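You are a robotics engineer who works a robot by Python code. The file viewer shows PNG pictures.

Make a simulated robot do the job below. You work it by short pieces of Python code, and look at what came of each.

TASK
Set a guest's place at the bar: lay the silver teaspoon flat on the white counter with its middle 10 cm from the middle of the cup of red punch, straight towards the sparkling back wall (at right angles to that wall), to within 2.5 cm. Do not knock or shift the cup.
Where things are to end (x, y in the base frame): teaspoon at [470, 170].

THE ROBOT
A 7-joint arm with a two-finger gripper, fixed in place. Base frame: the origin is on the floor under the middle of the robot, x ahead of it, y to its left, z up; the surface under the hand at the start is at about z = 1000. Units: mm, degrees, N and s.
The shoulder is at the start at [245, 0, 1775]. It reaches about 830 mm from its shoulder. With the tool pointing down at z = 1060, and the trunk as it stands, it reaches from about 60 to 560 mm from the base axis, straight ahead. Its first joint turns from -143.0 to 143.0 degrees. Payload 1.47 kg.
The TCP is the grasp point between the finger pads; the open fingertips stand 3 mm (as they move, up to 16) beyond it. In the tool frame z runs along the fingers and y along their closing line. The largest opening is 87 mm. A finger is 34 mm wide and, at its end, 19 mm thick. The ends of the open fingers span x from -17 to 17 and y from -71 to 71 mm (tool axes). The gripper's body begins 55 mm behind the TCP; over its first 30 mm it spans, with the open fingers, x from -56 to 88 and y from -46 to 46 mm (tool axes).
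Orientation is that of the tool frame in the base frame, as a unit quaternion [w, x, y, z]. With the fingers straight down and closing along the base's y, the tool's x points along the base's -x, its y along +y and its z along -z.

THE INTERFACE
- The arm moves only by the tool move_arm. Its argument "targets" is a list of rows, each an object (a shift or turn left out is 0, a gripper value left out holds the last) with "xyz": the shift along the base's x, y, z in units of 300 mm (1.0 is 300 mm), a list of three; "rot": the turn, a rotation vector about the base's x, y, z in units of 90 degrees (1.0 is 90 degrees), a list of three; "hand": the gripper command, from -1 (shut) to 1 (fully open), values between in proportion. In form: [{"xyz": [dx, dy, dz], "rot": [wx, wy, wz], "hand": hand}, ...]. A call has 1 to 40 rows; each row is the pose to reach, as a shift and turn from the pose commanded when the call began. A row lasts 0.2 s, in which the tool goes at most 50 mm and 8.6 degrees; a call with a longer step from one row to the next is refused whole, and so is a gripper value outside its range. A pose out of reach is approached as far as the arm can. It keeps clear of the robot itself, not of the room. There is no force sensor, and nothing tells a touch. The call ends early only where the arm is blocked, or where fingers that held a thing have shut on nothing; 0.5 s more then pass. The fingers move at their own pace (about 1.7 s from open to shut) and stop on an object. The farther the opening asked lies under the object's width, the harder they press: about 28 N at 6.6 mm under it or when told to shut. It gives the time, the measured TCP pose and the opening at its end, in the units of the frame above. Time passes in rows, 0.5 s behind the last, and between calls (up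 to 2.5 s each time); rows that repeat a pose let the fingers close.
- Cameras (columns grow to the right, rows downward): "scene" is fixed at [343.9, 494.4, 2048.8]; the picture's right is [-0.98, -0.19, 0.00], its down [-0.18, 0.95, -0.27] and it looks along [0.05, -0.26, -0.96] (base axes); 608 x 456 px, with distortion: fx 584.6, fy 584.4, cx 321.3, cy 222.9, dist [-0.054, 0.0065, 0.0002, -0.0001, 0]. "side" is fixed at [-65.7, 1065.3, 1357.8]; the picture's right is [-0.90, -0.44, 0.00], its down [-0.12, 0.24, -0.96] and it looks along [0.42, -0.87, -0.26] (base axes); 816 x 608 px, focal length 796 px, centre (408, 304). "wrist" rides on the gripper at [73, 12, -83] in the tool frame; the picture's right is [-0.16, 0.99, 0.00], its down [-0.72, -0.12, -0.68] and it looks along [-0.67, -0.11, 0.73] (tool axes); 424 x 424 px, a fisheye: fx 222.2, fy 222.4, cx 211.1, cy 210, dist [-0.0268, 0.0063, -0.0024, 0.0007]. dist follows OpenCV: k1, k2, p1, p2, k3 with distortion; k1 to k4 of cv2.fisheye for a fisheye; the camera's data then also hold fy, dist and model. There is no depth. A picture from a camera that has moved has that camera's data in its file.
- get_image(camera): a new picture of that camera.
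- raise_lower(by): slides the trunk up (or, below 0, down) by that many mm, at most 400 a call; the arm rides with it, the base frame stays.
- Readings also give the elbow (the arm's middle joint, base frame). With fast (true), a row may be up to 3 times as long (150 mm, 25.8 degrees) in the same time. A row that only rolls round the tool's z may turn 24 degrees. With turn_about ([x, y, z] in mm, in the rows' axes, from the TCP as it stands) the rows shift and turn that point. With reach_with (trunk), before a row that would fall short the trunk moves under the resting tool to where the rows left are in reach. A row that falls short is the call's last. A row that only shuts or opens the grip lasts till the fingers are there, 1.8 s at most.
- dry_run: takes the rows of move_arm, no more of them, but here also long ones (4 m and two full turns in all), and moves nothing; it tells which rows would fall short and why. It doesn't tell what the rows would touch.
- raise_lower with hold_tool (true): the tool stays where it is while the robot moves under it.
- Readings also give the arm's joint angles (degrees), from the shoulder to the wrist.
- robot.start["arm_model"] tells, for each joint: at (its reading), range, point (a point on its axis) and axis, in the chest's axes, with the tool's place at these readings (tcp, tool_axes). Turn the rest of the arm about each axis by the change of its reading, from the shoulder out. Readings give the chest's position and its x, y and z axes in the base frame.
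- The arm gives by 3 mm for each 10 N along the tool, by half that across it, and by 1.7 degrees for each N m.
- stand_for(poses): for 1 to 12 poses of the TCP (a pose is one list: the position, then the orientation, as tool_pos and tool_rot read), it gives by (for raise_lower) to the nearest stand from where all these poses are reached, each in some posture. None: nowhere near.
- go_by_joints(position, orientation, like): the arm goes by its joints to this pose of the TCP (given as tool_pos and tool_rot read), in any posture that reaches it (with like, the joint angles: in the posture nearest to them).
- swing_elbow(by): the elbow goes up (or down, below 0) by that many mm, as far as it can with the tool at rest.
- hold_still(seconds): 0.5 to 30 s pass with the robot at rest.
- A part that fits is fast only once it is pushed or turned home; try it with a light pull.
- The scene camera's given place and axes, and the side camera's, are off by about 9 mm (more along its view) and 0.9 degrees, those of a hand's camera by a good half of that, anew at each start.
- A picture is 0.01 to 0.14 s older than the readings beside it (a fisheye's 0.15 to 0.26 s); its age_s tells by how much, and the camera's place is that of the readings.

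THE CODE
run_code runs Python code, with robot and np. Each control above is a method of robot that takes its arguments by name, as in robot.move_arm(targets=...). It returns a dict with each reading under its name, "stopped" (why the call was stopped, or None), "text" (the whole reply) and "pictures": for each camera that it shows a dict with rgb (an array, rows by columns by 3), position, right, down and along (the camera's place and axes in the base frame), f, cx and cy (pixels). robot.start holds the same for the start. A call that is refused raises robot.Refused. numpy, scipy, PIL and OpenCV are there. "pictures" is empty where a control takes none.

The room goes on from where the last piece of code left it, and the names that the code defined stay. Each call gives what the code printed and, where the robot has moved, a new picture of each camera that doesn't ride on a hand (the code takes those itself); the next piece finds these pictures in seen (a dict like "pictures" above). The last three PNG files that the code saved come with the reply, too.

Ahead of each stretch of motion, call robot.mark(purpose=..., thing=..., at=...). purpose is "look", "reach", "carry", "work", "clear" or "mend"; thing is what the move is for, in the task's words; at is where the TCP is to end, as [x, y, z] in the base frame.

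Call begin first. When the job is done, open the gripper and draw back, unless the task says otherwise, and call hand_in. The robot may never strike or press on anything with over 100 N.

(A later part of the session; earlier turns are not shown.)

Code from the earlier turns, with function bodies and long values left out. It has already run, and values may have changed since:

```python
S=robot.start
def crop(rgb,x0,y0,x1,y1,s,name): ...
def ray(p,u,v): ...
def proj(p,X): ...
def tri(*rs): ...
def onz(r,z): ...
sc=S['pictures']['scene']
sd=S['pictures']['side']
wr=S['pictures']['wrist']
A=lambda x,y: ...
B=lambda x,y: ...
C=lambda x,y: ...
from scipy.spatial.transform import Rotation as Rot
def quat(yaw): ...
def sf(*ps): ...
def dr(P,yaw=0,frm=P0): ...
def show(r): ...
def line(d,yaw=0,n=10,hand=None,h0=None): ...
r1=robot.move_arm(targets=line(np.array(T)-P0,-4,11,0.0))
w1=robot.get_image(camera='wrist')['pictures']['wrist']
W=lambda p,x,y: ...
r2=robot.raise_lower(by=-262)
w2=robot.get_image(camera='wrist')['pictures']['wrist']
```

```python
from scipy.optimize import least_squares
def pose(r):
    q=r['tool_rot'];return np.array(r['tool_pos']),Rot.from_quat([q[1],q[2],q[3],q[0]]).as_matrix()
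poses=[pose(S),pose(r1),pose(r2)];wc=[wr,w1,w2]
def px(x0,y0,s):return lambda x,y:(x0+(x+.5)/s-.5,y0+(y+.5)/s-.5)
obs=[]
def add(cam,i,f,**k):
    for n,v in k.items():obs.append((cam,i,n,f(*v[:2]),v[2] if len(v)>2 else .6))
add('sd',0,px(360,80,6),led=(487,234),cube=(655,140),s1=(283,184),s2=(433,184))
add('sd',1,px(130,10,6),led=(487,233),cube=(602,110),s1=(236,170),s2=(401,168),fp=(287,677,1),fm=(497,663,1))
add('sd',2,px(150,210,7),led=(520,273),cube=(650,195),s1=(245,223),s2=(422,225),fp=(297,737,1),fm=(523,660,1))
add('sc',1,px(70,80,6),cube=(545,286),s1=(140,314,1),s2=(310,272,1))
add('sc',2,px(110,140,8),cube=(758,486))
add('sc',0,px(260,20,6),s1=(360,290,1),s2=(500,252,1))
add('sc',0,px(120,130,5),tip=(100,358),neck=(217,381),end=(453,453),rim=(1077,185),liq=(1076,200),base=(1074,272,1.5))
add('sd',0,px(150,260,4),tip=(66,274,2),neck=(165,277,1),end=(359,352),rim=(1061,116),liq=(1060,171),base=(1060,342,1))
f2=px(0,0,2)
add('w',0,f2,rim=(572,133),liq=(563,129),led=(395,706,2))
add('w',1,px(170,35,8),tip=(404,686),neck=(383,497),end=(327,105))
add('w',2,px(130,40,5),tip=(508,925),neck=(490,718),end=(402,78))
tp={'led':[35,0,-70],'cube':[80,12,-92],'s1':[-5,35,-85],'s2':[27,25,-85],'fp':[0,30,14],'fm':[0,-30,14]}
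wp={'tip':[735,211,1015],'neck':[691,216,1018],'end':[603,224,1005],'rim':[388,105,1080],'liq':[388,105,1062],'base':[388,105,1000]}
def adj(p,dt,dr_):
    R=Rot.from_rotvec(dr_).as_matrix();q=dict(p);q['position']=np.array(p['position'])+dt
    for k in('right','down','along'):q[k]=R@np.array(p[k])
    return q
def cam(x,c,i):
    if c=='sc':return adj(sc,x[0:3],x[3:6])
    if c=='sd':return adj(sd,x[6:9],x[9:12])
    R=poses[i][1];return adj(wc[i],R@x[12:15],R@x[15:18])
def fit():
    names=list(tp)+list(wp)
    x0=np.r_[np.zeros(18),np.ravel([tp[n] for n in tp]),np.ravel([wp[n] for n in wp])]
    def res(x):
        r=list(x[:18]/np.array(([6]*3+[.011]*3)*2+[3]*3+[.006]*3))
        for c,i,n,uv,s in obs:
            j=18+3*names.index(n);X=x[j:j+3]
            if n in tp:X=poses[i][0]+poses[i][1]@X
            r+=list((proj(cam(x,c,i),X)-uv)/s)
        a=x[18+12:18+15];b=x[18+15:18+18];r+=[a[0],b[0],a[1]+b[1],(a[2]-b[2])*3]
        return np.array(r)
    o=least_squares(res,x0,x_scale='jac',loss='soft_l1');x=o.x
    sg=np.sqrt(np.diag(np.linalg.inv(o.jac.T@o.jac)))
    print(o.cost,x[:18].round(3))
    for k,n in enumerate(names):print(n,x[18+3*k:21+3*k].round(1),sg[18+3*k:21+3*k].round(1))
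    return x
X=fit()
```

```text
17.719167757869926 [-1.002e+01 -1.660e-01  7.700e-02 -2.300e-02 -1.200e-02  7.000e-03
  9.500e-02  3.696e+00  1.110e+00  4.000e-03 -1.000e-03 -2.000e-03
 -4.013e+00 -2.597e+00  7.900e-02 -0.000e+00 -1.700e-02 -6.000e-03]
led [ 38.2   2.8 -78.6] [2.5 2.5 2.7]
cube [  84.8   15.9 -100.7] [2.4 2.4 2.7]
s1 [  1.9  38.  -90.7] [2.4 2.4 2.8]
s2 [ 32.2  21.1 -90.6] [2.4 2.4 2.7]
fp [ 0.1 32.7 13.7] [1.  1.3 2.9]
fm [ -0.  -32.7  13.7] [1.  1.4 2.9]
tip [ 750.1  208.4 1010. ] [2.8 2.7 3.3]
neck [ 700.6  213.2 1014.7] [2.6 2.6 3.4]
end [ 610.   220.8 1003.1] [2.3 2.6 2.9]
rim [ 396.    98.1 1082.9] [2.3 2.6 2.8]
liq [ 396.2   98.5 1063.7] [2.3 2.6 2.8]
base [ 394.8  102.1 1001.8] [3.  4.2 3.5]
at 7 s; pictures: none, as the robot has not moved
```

```python
add('w',2,px(130,40,5),LNt=(192,655,1),LNb=(168,778,1),LFt=(236,795,1),LFb=(217,913,1),RNt=(684,600,1),RNb=(718,716,1),RFt=(680,745,1),RFb=(712,848,1))
add('sd',2,px(150,210,7),LFb=(462,558),LFt=(465,640),LNb=(520,568),LNt=(524,650))
add('sd',1,px(130,10,6),LFb=(437,558),LFt=(441,638),LNb=(494,558),LNt=(497,638))
def fit():
    names=list(tp)+list(wp)
    x0=np.r_[np.zeros(18),np.ravel([tp[n] for n in tp]),np.ravel([wp[n] for n in wp]),[8,23,23,9,-9]]
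    def res(x):
        r=list(x[:18]/np.array(([6]*3+[.011]*3)*2+[3]*3+[.006]*3))
        a_,wt,wb,zt,zb=x[-5:]
        for c,i,n,uv,s in obs:
            if n in names:
                j=18+3*names.index(n);X=x[j:j+3]
            else: X=np.array([a_ if n[1]=='N' else -a_,(wt if n[2]=='t' else wb)*(1 if n[0]=='R' else -1),zt if n[2]=='t' else zb])
            if n not in wp:X=poses[i][0]+poses[i][1]@X
            r+=list((proj(cam(x,c,i),X)-uv)/s)
        a=x[18+12:18+15];b=x[18+15:18+18];r+=[a[0],b[0],a[1]+b[1],(a[2]-b[2])*3,((wt+wb)/2-22.9)/1,(a[2]-14)/1.5]
        return np.array(r)
    o=least_squares(res,x0,x_scale='jac',loss='soft_l1');x=o.x
    sg=np.sqrt(np.diag(np.linalg.inv(o.jac.T@o.jac)))
    print(o.cost,x[:18].round(3),x[-5:].round(1))
    for k,n in enumerate(names):print(n,x[18+3*k:21+3*k].round(1),sg[18+3*k:21+3*k].round(1))
    return x
np.set_printoptions(suppress=True)
X=fit()
```

```text
25.226428015888942 [-8.325 -2.714 -1.141 -0.024 -0.014  0.007  2.846 -0.815  0.844  0.005
 -0.002 -0.    -9.079 -6.265  0.955  0.    -0.016 -0.013] [ 8.5 23.7 23.5  7.8 -9.7]
led [ 34.5  -0.4 -77.9] [1.  0.6 1.5]
cube [ 81.2  12.8 -99.9] [1.1 1.2 1.5]
s1 [ -1.6  34.9 -90. ] [1.2 1.3 1.6]
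s2 [ 28.6  18.  -89.9] [1.2 1.4 1.6]
fp [-0.2 32.7 13.7] [1.  1.3 1.4]
fm [ -0.3 -32.4  13.7] [1.  1.3 1.4]
tip [ 754.2  205.4 1009.4] [1.8 0.9 2.3]
neck [ 704.7  209.9 1014.3] [1.4 0.6 2.3]
end [ 614.6  216.8 1002.2] [0.7 0.6 1.8]
rim [ 400.1   94.5 1082. ] [0.8 0.9 1.8]
liq [ 400.3   94.9 1062.8] [0.9 0.8 1.7]
base [ 398.9   98.4 1000.8] [2.1 3.5 2.6]
at 7 s; pictures: none, as the robot has not moved
```

```python
rows=line([10,3,-43],-0.6,5)
d=robot.dry_run(targets=rows)['text'];print(d)
if d.startswith('every'):
    robot.mark(purpose='reach',thing='silver teaspoon',at=[681,212,1019.5])
    r3=robot.move_arm(targets=rows);show(r3)
    w3=robot.get_image(camera='wrist')['pictures']['wrist']
    crop(w3['rgb'],110,30,330,270,4,'c.png')
    s3=robot.get_image(camera='side')['pictures']['side']
    crop(s3['rgb'],150,240,280,370,7,'b.png')
```

```text
every row is in reach
clock: 9.0
tool_pos: [677.5, 210.8, 1020.5]
tool_rot: [0.002, 0.04, 0.999, 0.001]
width: 45.8
joint angles: [-25.7, 26.7, -0.2, -1.5, 0.0, -24.7, 30.6]
elbow: [544.4, 146.7, 1302.9]
joints allow a turn about the tool's z of: [0.0, 0.0]
trunk travel left (down, up): [-803.0, 437.0]
chest position: [-1.2, 1.2, 1427.9]
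chest axes: [[1.0, 0.0001, 0.0], [-0.0001, 1.0, 0.0], [0.0, 0.0, 1.0]]
at 9 s; pictures: scene, side, c.png, b.png
```

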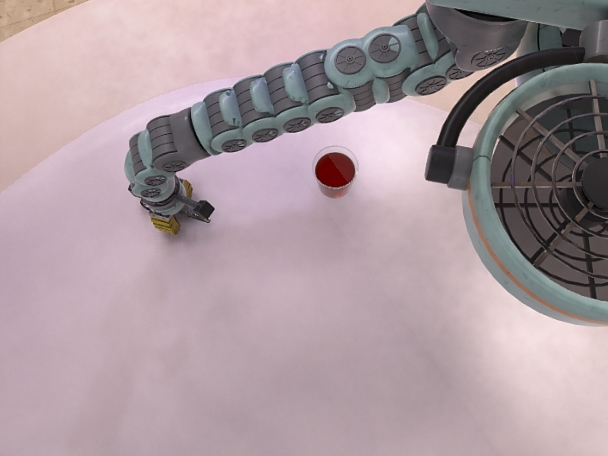

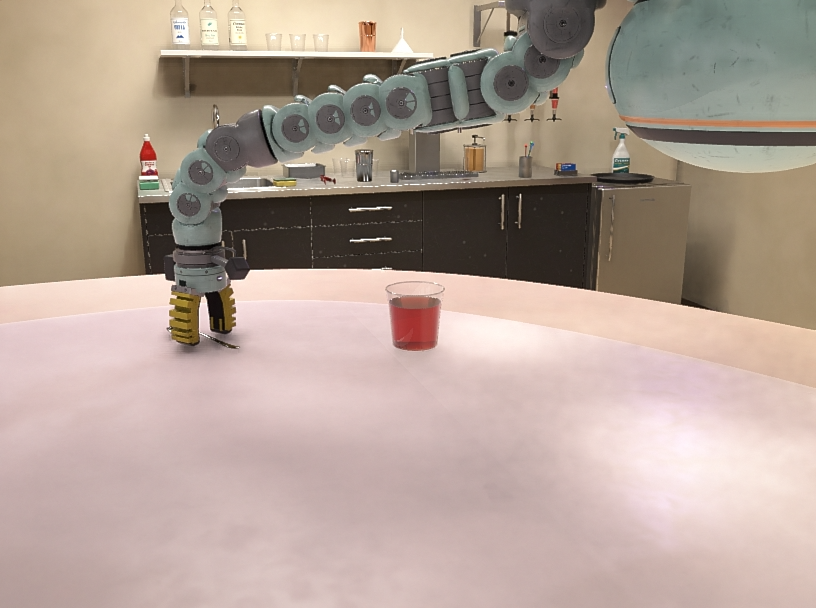

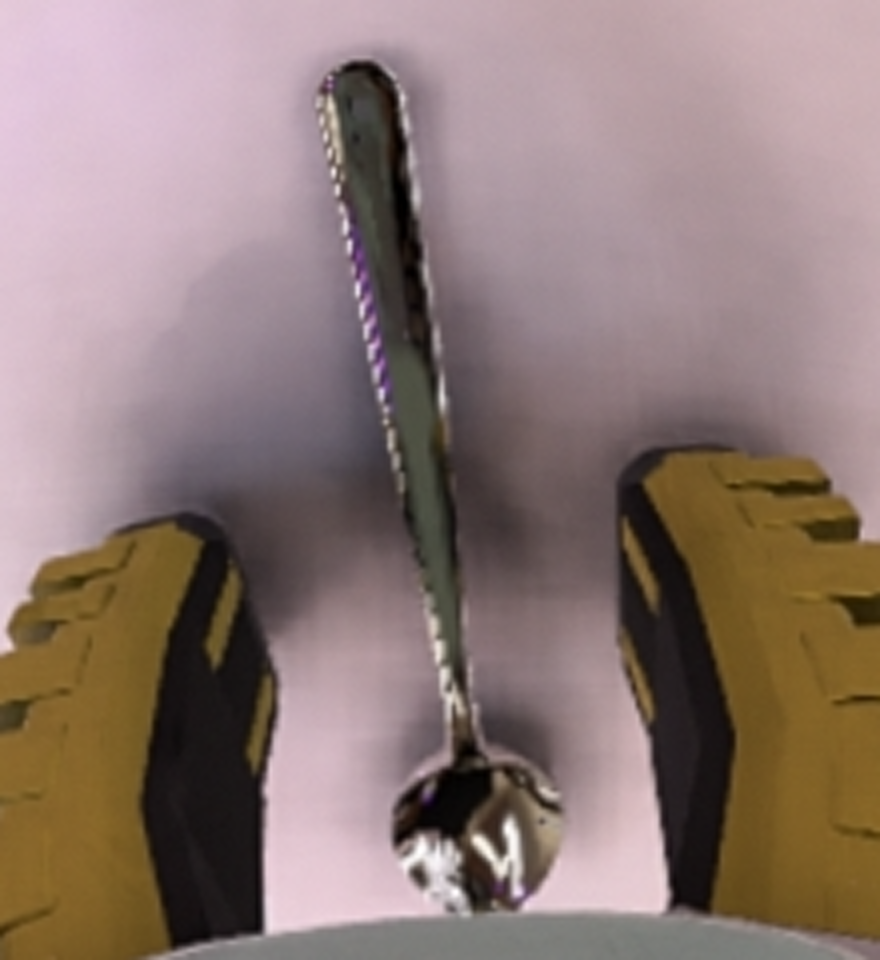

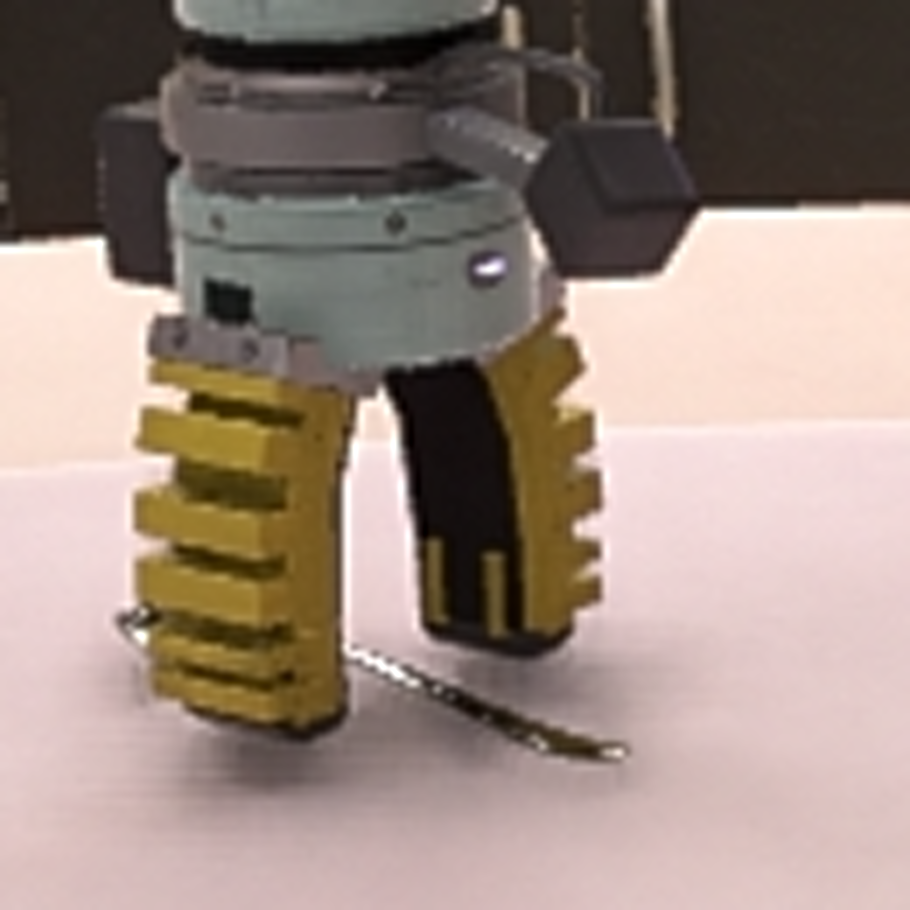

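```python
poses.append(pose(r3));wc.append(w3)
add('w',3,px(110,30,4),neck=(467,748),end=(357,58))
add('sd',3,px(150,240,7),led=(489,268),cube=(612,198),s1=(218,220),s2=(395,222),LFb=(433,541),LFt=(438,622),LNb=(492,552),LNt=(497,633))
X=fit()
print(robot.dry_run(targets=[{'xyz':[1/300,0,-3/300]}])['text'])
```

```text
37.986867757280415 [-7.608 -2.385 -0.047 -0.024 -0.013  0.008  1.91  -1.247  1.311  0.004
  0.     0.    -8.944 -6.795  0.674 -0.003 -0.013 -0.017] [ 8.6 23.8 23.5  8.1 -9.5]
led [ 34.1  -0.9 -78. ] [1.  0.5 1.5]
cube [  81.3   13.3 -100.2] [1.1 1.2 1.5]
s1 [ -1.5  35.2 -90.1] [1.2 1.3 1.5]
s2 [ 28.8  18.3 -90.1] [1.2 1.3 1.5]
fp [-0.  32.6 13.9] [0.9 1.3 1.3]
fm [ -0.1 -32.5  13.9] [0.9 1.4 1.4]
tip [ 753.2  206.2 1009.9] [1.8 0.9 2.3]
neck [ 704.2  210.9 1013.7] [1.3 0.7 2.1]
end [ 613.7  217.4 1002.2] [0.7 0.7 1.7]
rim [ 399.2   94.7 1082.6] [0.8 0.9 1.7]
liq [ 399.3   95.2 1063.4] [0.8 0.8 1.7]
base [ 397.7   98.8 1001.6] [2.  3.5 2.6]
would fall short: row 1 (row 1: the arm can't take that pose from this posture; short by 5.0 mm and 0.0 degrees; the last pose is in reach with the trunk moved by -50.0 mm; with reach_with the robot looks for a place from which the rows are in reach)
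at 9 s; pictures: scene, side
```

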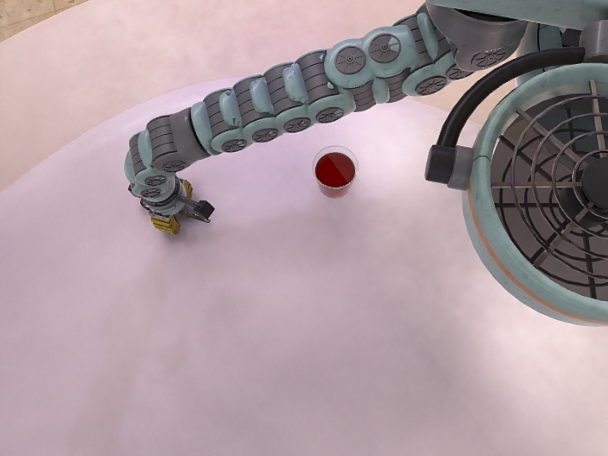

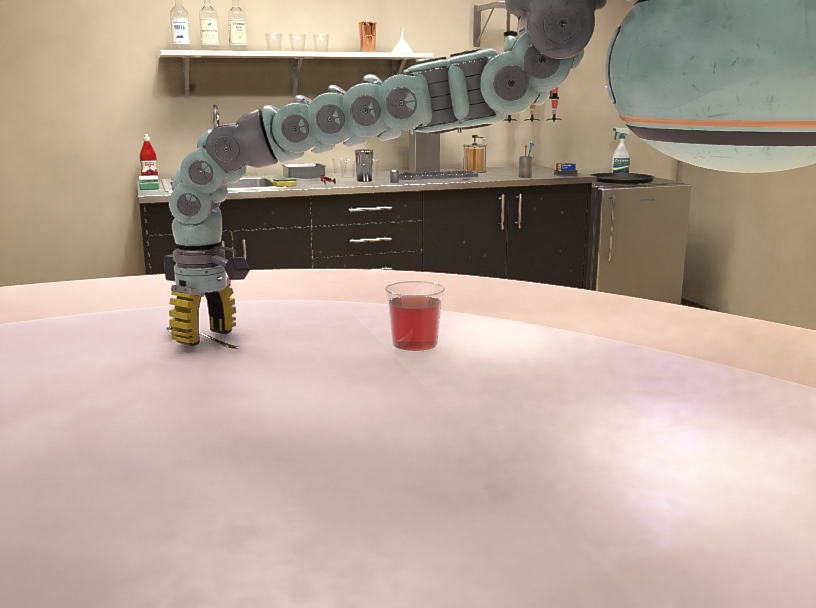

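```python
robot.mark(purpose='reach',thing='silver teaspoon',at=[678,211,1016.5])
r=robot.raise_lower(by=-4);show(r)
r4=robot.move_arm(targets=[{'hand':-1}]);show(r4)
w4=robot.get_image(camera='wrist')['pictures']['wrist']
crop(w4['rgb'],110,30,330,270,4,'c.png')
s4=robot.get_image(camera='side')['pictures']['side']
crop(s4['rgb'],150,240,280,370,7,'b.png')
```

```text
clock: 9.8
tool_pos: [677.3, 209.8, 1015.4]
tool_rot: [0.0, 0.041, 0.999, -0.001]
width: 45.8
joint angles: [-25.7, 26.4, -0.1, -1.1, 0.0, -25.0, 30.6]
elbow: [547.4, 147.4, 1296.7]
trunk travel left (down, up): [-799.0, 441.0]
chest position: [0.5, 0.3, 1423.9]
chest axes: [[1.0, 0.0, -0.0001], [0.0, 1.0, 0.0], [0.0001, 0.0, 1.0]]
clock: 11.0
tool_pos: [679.5, 211.9, 1017.5]
tool_rot: [0.002, 0.041, 0.999, -0.001]
width: 0.0
joint angles: [-25.8, 26.8, -0.1, -1.6, -0.1, -24.6, 30.7]
elbow: [548.4, 144.5, 1300.6]
joints allow a turn about the tool's z of: [140.0, -200.0]
trunk travel left (down, up): [-799.0, 441.0]
chest position: [0.6, 0.3, 1424.0]
chest axes: [[1.0, 0.0, 0.0003], [0.0, 1.0, 0.0001], [-0.0003, -0.0001, 1.0]]
at 11 s; pictures: scene, side, c.png, b.png
```

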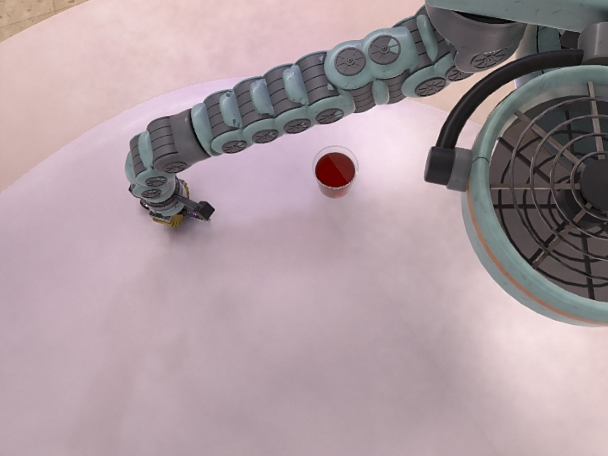

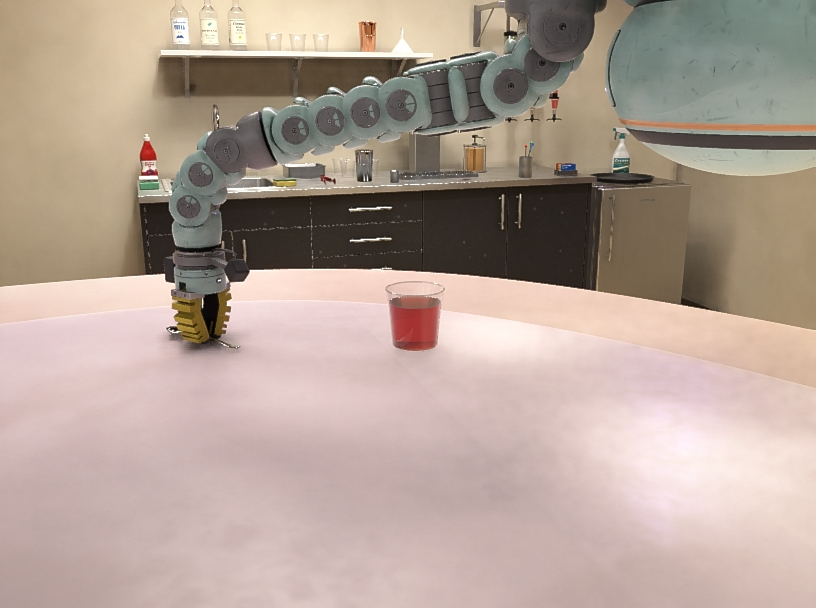

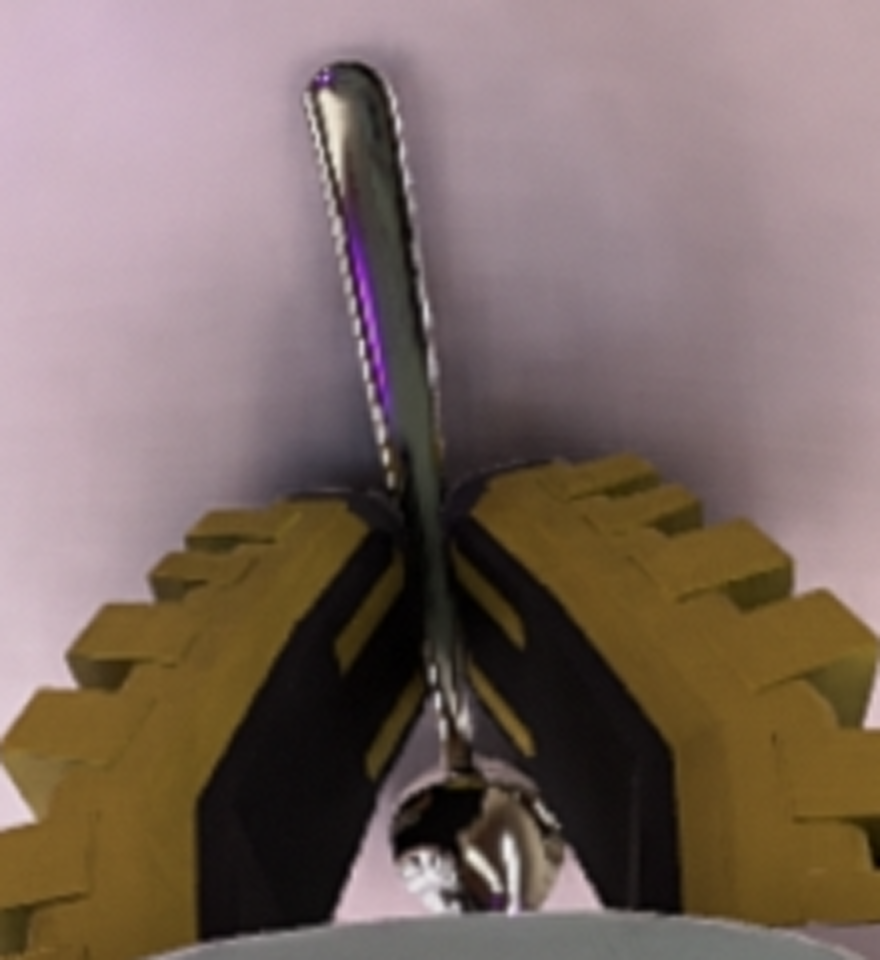

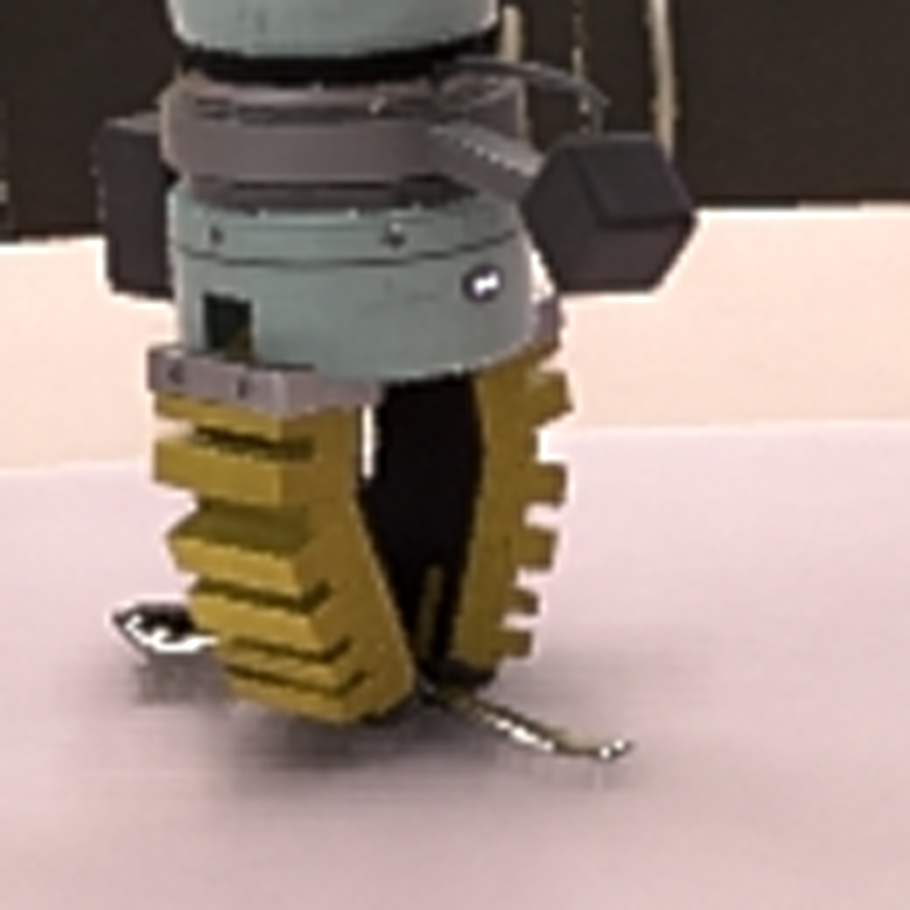

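```python
robot.mark(purpose='carry',thing='silver teaspoon',at=[466,171,1017])
r5=robot.raise_lower(by=55);show(r5)
w5=robot.get_image(camera='wrist')['pictures']['wrist']
crop(w5['rgb'],110,30,330,270,4,'c.png')
s5=robot.get_image(camera='side')['pictures']['side']
crop(s5['rgb'],150,230,280,360,7,'b.png')
```

```text
clock: 12.3
tool_pos: [679.0, 210.2, 1070.5]
tool_rot: [-0.001, 0.04, 0.999, 0.0]
width: 0.0
joint angles: [-26.9, 26.3, 0.6, -0.9, 0.3, -25.1, 30.3]
elbow: [545.2, 149.1, 1349.3]
trunk travel left (down, up): [-854.0, 386.0]
chest position: [0.1, -0.2, 1478.5]
chest axes: [[1.0, -0.0001, 0.0], [0.0001, 1.0, 0.0001], [0.0, -0.0001, 1.0]]
at 12 s; pictures: scene, side, c.png, b.png
```

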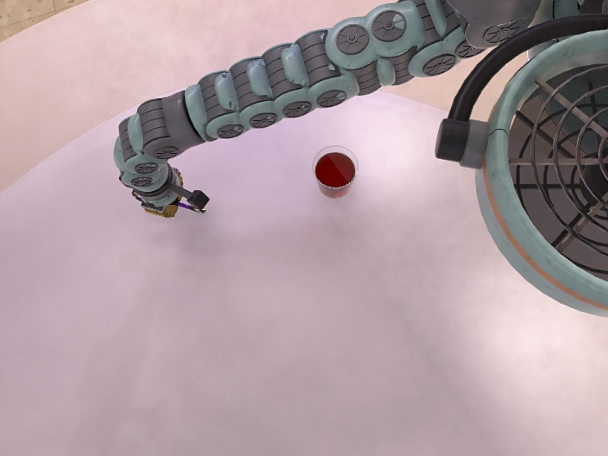

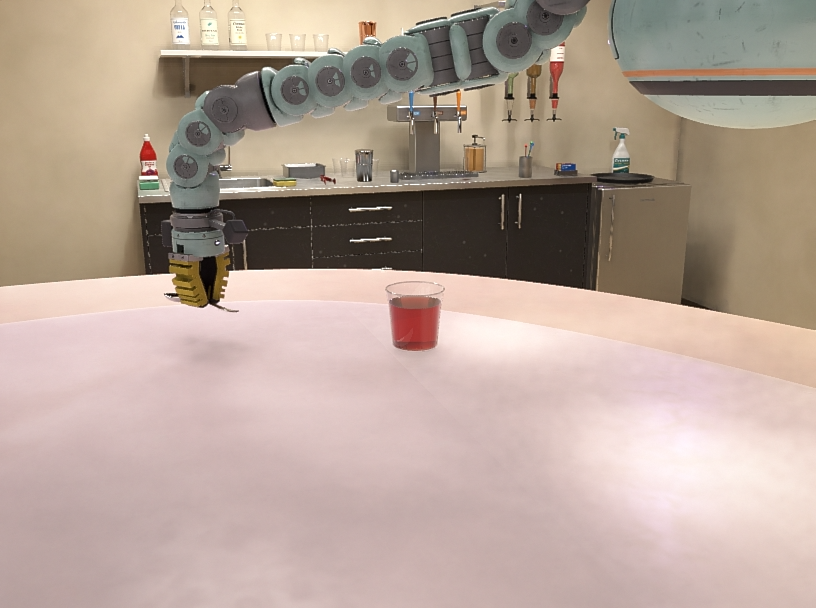

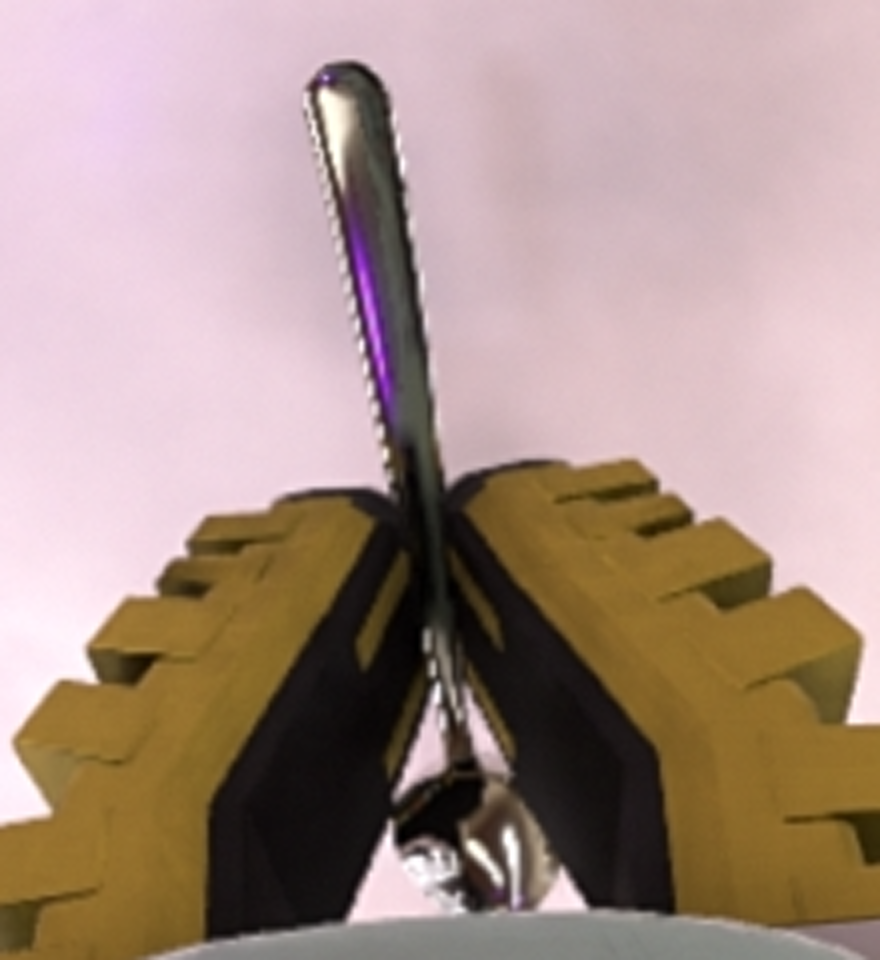

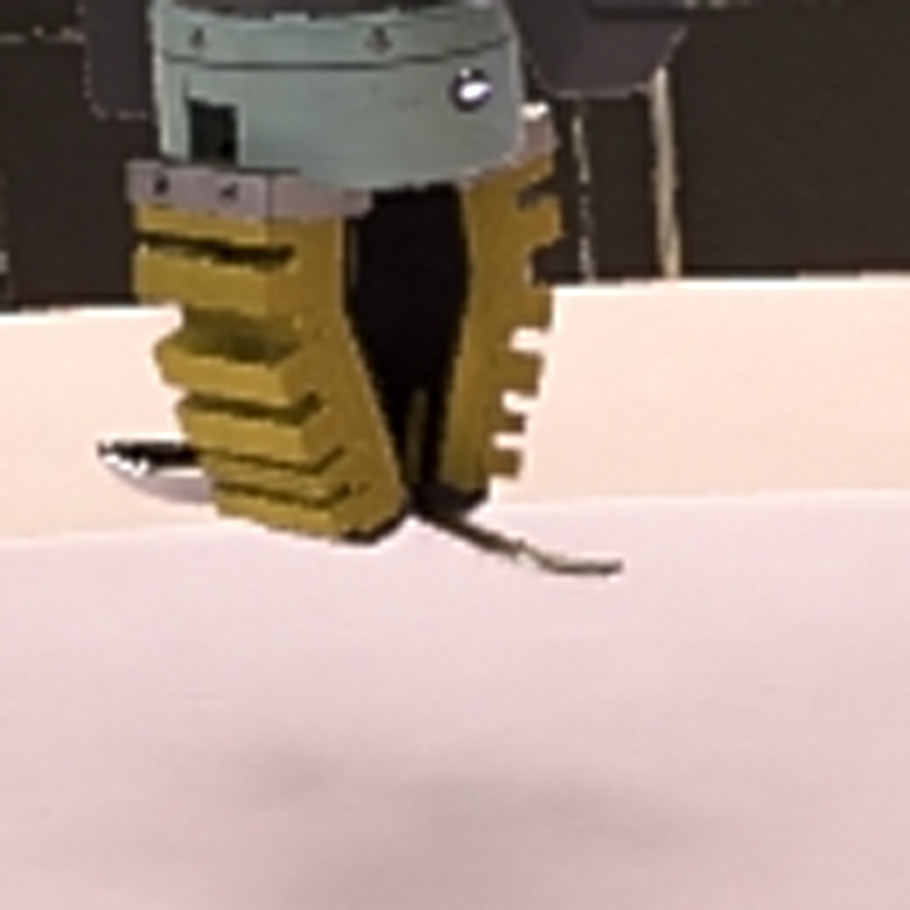

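```python
rows=line([467-678.5,172-210.7,1052-1071],4.6,10)
d=robot.dry_run(targets=rows+[{'xyz':[-211.5/300,-38.7/300,-55/300],'rot':[0,0,4.6/90]}])['text'];print(d)
if d.startswith('every'):
    robot.mark(purpose='carry',thing='silver teaspoon',at=[467,172,1017])
    r6=robot.move_arm(targets=rows);show(r6)
    w6=robot.get_image(camera='wrist')['pictures']['wrist']
    crop(w6['rgb'],0,0,424,424,2,'c.png')
    s6=robot.get_image(camera='side')['pictures']['side']
    crop(s6['rgb'],280,210,470,380,5,'b.png')
```

```text
would fall short: row 6, 7, 8, 9, 10, 11 (row 6: joint 2, 3, 4 at its end (1 is at the shoulder); short by 29.0 mm and 1.0 degrees; another posture of the arm reaches the last pose; with reach_with the robot looks for a place from which the rows are in reach)
at 12 s; pictures: scene, side
```

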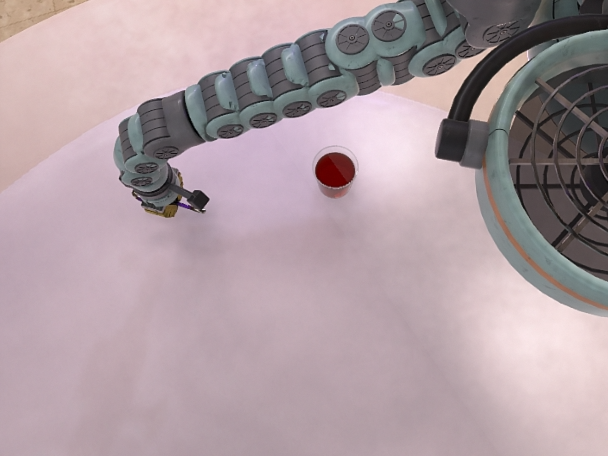

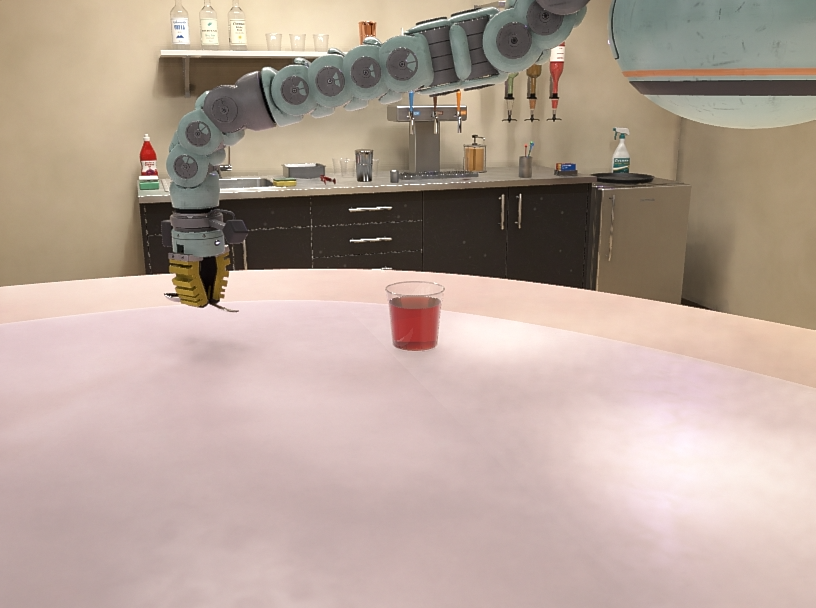

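```python
Pc=np.array([678.5,210.7,1071.])
def path(pts,yaw=4.6):
    return [{'xyz':[float(v) for v in (np.array(p)-Pc)/300],'rot':[0,0,yaw*(i+1)/len(pts)/90]} for i,p in enumerate(pts)]
E=[[467,172,1052],[467,172,1016]]
for nm,pts in dict(direct=E,up=[[676,210,1100]]+E,up2=[[668,208,1115]]+E,right=[[672,190,1075],[620,170,1075]]+E,left=[[660,225,1075],[600,230,1075]]+E,
   low=[[600,196,1040],[467,172,1030],[467,172,1016]],t50=[[467,172,1002],[467,172,966]],t80=[[467,172,972],[467,172,936]],t110=[[467,172,942],[467,172,906]]).items():
    print(nm,robot.dry_run(targets=path(pts))['text'][:170])
```

```text
direct every row is in reach
up would fall short: row 2, 3 (row 2: joint 2, 3 at its end (1 is at the shoulder); short by 120.0 mm and 1.0 degrees; another posture of the arm reaches the last pose; with
up2 every row is in reach
right every row is in reach
left every row is in reach
low every row is in reach
t50 every row is in reach
t80 every row is in reach
t110 every row is in reach
at 12 s; pictures: scene, side
```

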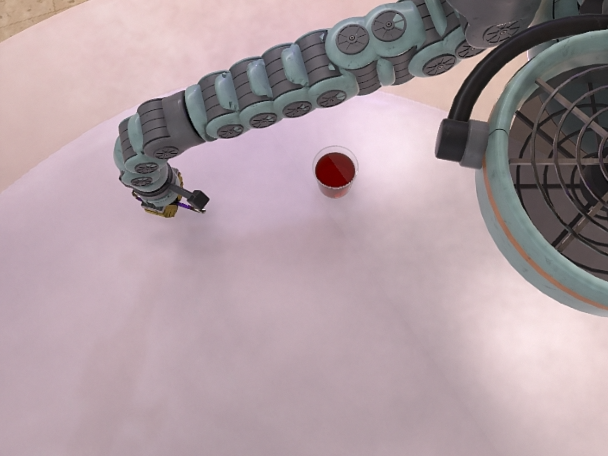

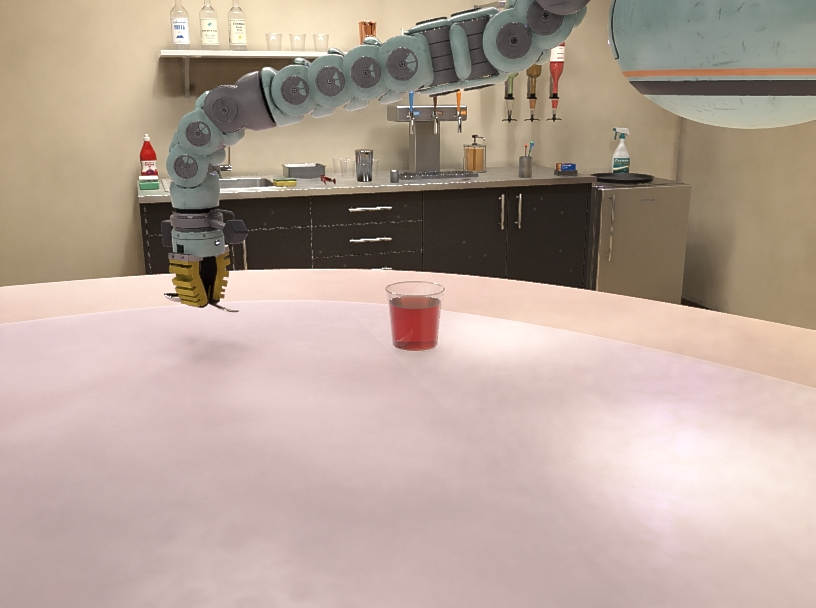

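```python
G=np.array([467,172,1052.])
good=None
for ss in([.09,.21,.35,.5,.64,.77,.87,.94,.98,1],[.12,.25,.39,.53,.66,.78,.88,.95,.985,1],[.15,.3,.45,.59,.72,.83,.92,.975,1]):
    for bow in(0,8,16):
        rows=[{'xyz':[float(v) for v in ((G-Pc)*s+np.array([0,bow*np.sin(np.pi*s),0]))/300],'rot':[0,0,4.6*s/90]} for s in ss]
        d=robot.dry_run(targets=rows+path([[467,172,1016]]))['text'];print(ss[0],bow,d[:60])
        if d.startswith('every') and good is None: good=rows
if good:
    robot.mark(purpose='carry',thing='silver teaspoon',at=[467,172,1017])
    r6=robot.move_arm(targets=good);show(r6)
    w6=robot.get_image(camera='wrist')['pictures']['wrist']
    crop(w6['rgb'],0,0,424,424,2,'c.png')
    s6=robot.get_image(camera='side')['pictures']['side']
    crop(s6['rgb'],280,210,470,380,5,'b.png')
```

```text
0.09 0 every row is in reach
0.09 8 every row is in reach
0.09 16 every row is in reach
0.12 0 every row is in reach
0.12 8 every row is in reach
0.12 16 every row is in reach
0.15 0 every row is in reach
0.15 8 every row is in reach
0.15 16 every row is in reach
clock: 15.3
tool_pos: [467.2, 171.2, 1053.8]
tool_rot: [0.001, -0.001, 1.0, 0.001]
width: 0.0
joint angles: [-26.8, 2.0, -31.4, 29.6, -68.2, -36.0, 0.3]
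elbow: [301.0, 168.3, 1256.6]
joints allow a turn about the tool's z of: [170.0, -170.0]
trunk travel left (down, up): [-854.0, 386.0]
chest position: [0.0, -0.2, 1478.6]
chest axes: [[1.0, 0.0, -0.0002], [0.0, 1.0, -0.0001], [0.0002, 0.0001, 1.0]]
at 15 s; pictures: scene, side, c.png, b.png
```

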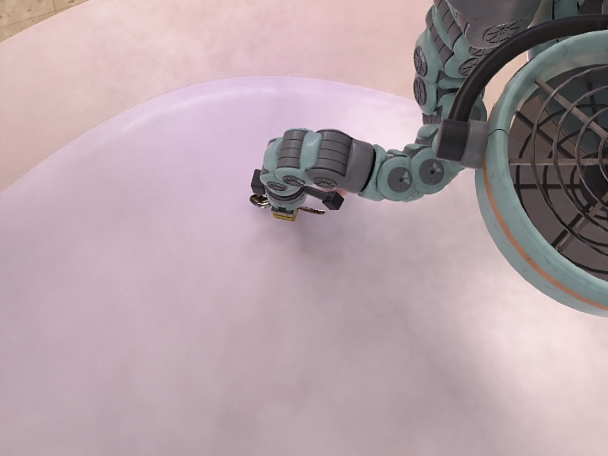

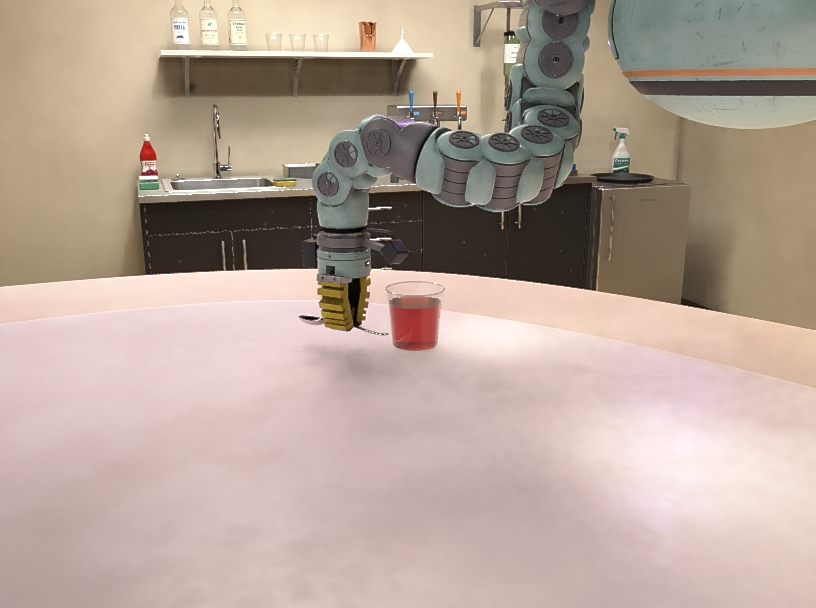

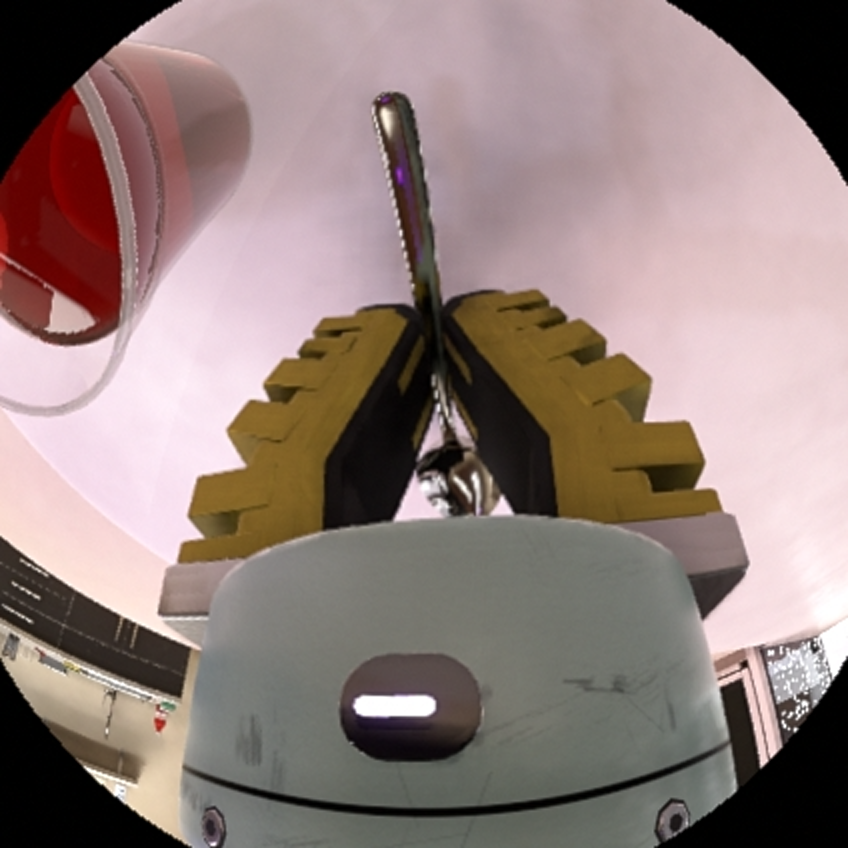

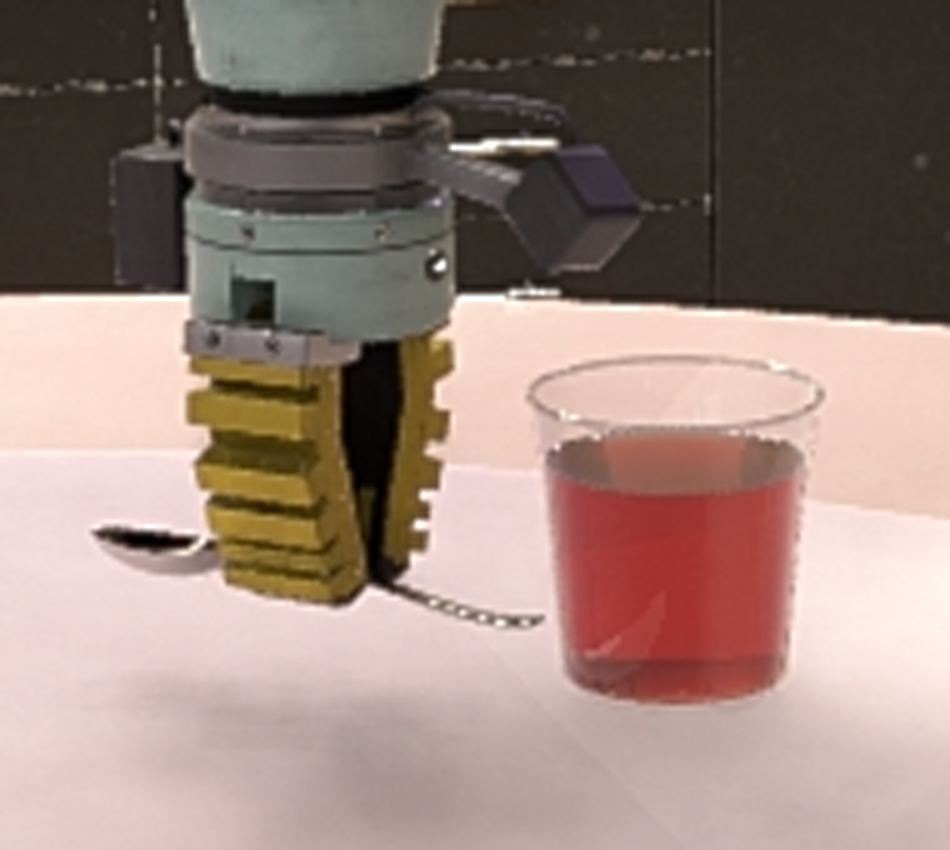

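```python
poses.append(pose(r6));wc.append(w6)
c6=cam(X,'w',4)
pts=np.array([onz(W(c6,*p),1082.6)[:2] for p in[(83,85),(112,150),(127,230),(129,300),(112,368),(80,403),(40,411),(5,402)]])
o=least_squares(lambda c:np.linalg.norm(pts-c[:2],axis=1)-c[2],[399,95,41]);print('rim',o.x.round(1))
robot.mark(purpose='carry',thing='silver teaspoon',at=[466,170,1016.5])
r7=robot.move_arm(targets=line([-1,-1,-36],0,5));show(r7)
w7=robot.get_image(camera='wrist')['pictures']['wrist']
crop(w7['rgb'],0,0,424,424,2,'c.png')
s7=robot.get_image(camera='side')['pictures']['side']
crop(s7['rgb'],280,210,470,380,5,'b.png')
```

```text
rim [396.6  91.7  42.8]
clock: 16.6
tool_pos: [465.1, 171.9, 1017.9]
tool_rot: [-0.001, 0.0, 1.0, 0.002]
width: 0.0
joint angles: [-21.5, 0.5, -29.1, 27.6, -60.0, -34.1, 3.9]
elbow: [303.3, 159.3, 1237.0]
joints allow a turn about the tool's z of: [170.0, -190.0]
trunk travel left (down, up): [-854.0, 386.0]
chest position: [0.2, -0.1, 1478.9]
chest axes: [[1.0, 0.0, 0.0002], [0.0, 1.0, 0.0003], [-0.0002, -0.0003, 1.0]]
at 17 s; pictures: scene, side, c.png, b.png
```

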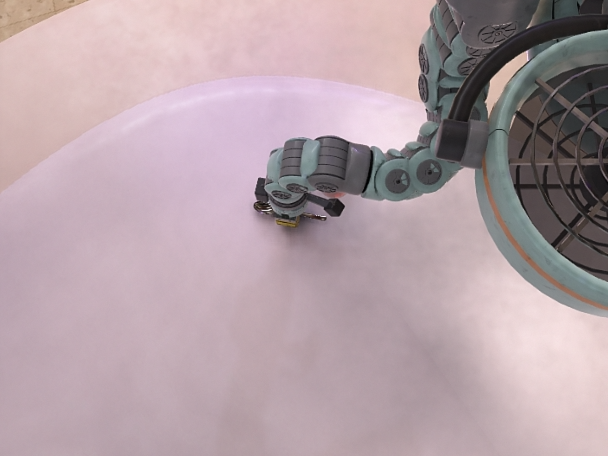

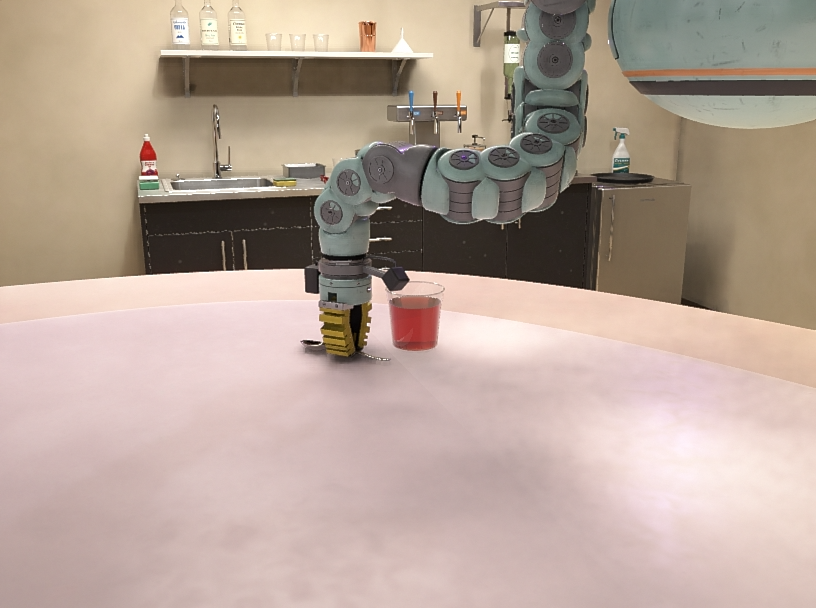

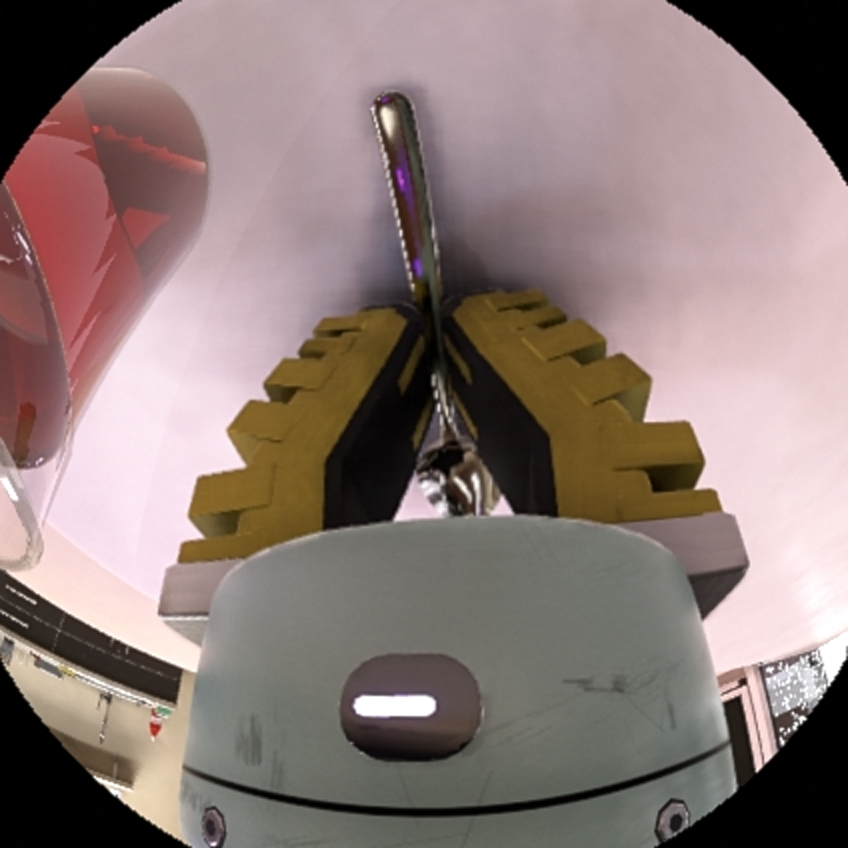

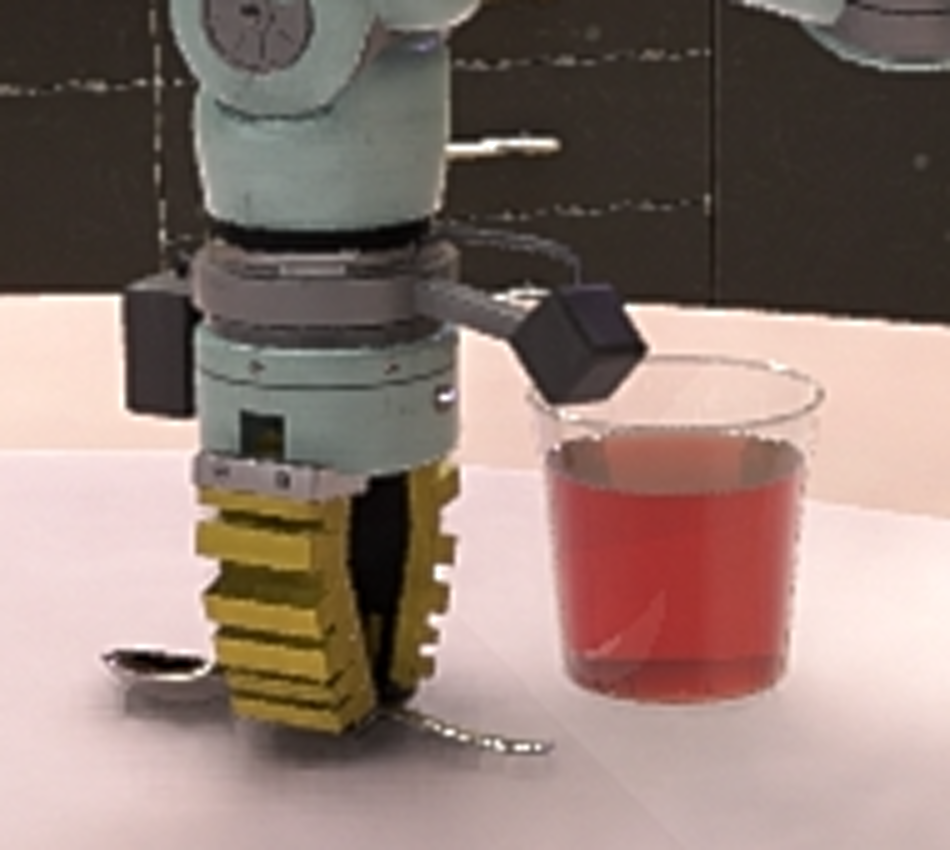

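```python
robot.mark(purpose='clear',thing='silver teaspoon',at=[480,180,1140])
r8=robot.move_arm(targets=[{'xyz':[0,0,-1.5/300]},{'xyz':[0,0,-1.5/300],'hand':-0.35}]);show(r8)
zs=[6,22,48,76,100,116,124];xs=[0,0,1,5,10,14,15];hs=[-.35,-.35,-.35,-.35,1,1,1]
rows=[{'xyz':[x/300,.6*x/300,z/300],'hand':h} for x,z,h in zip(xs,zs,hs)]
d=robot.dry_run(targets=rows)['text'];print(d)
if d.startswith('every') and r8['width']>15:
    r9=robot.move_arm(targets=rows);show(r9)
w9=robot.get_image(camera='wrist')['pictures']['wrist']
crop(w9['rgb'],0,0,424,424,2,'c.png')
s9=robot.get_image(camera='side')['pictures']['side']
crop(s9['rgb'],280,210,470,380,5,'b.png')
```

```text
clock: 17.7
tool_pos: [466.2, 170.9, 1014.9]
tool_rot: [0.0, -0.001, 1.0, -0.002]
width: 29.3
joint angles: [-21.2, 0.5, -28.9, 27.3, -60.0, -33.9, 4.4]
elbow: [303.1, 157.9, 1233.4]
joints allow a turn about the tool's z of: [170.0, -190.0]
trunk travel left (down, up): [-854.0, 386.0]
chest position: [0.2, -0.2, 1478.7]
chest axes: [[1.0, 0.0, 0.0002], [0.0, 1.0, 0.0], [-0.0002, 0.0, 1.0]]
every row is in reach
clock: 19.6
tool_pos: [478.9, 178.4, 1137.1]
tool_rot: [0.002, 0.0, 1.0, 0.001]
width: 84.3
joint angles: [-31.5, 7.5, -36.2, 31.2, -89.1, -39.3, -6.7]
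elbow: [320.7, 195.8, 1321.9]
joints allow a turn about the tool's z of: [170.0, -160.0]
trunk travel left (down, up): [-854.0, 386.0]
chest position: [0.3, 0.5, 1477.3]
chest axes: [[1.0, 0.0, 0.0], [0.0, 1.0, 0.0], [0.0, 0.0, 1.0]]
at 20 s; pictures: scene, side, c.png, b.png
```

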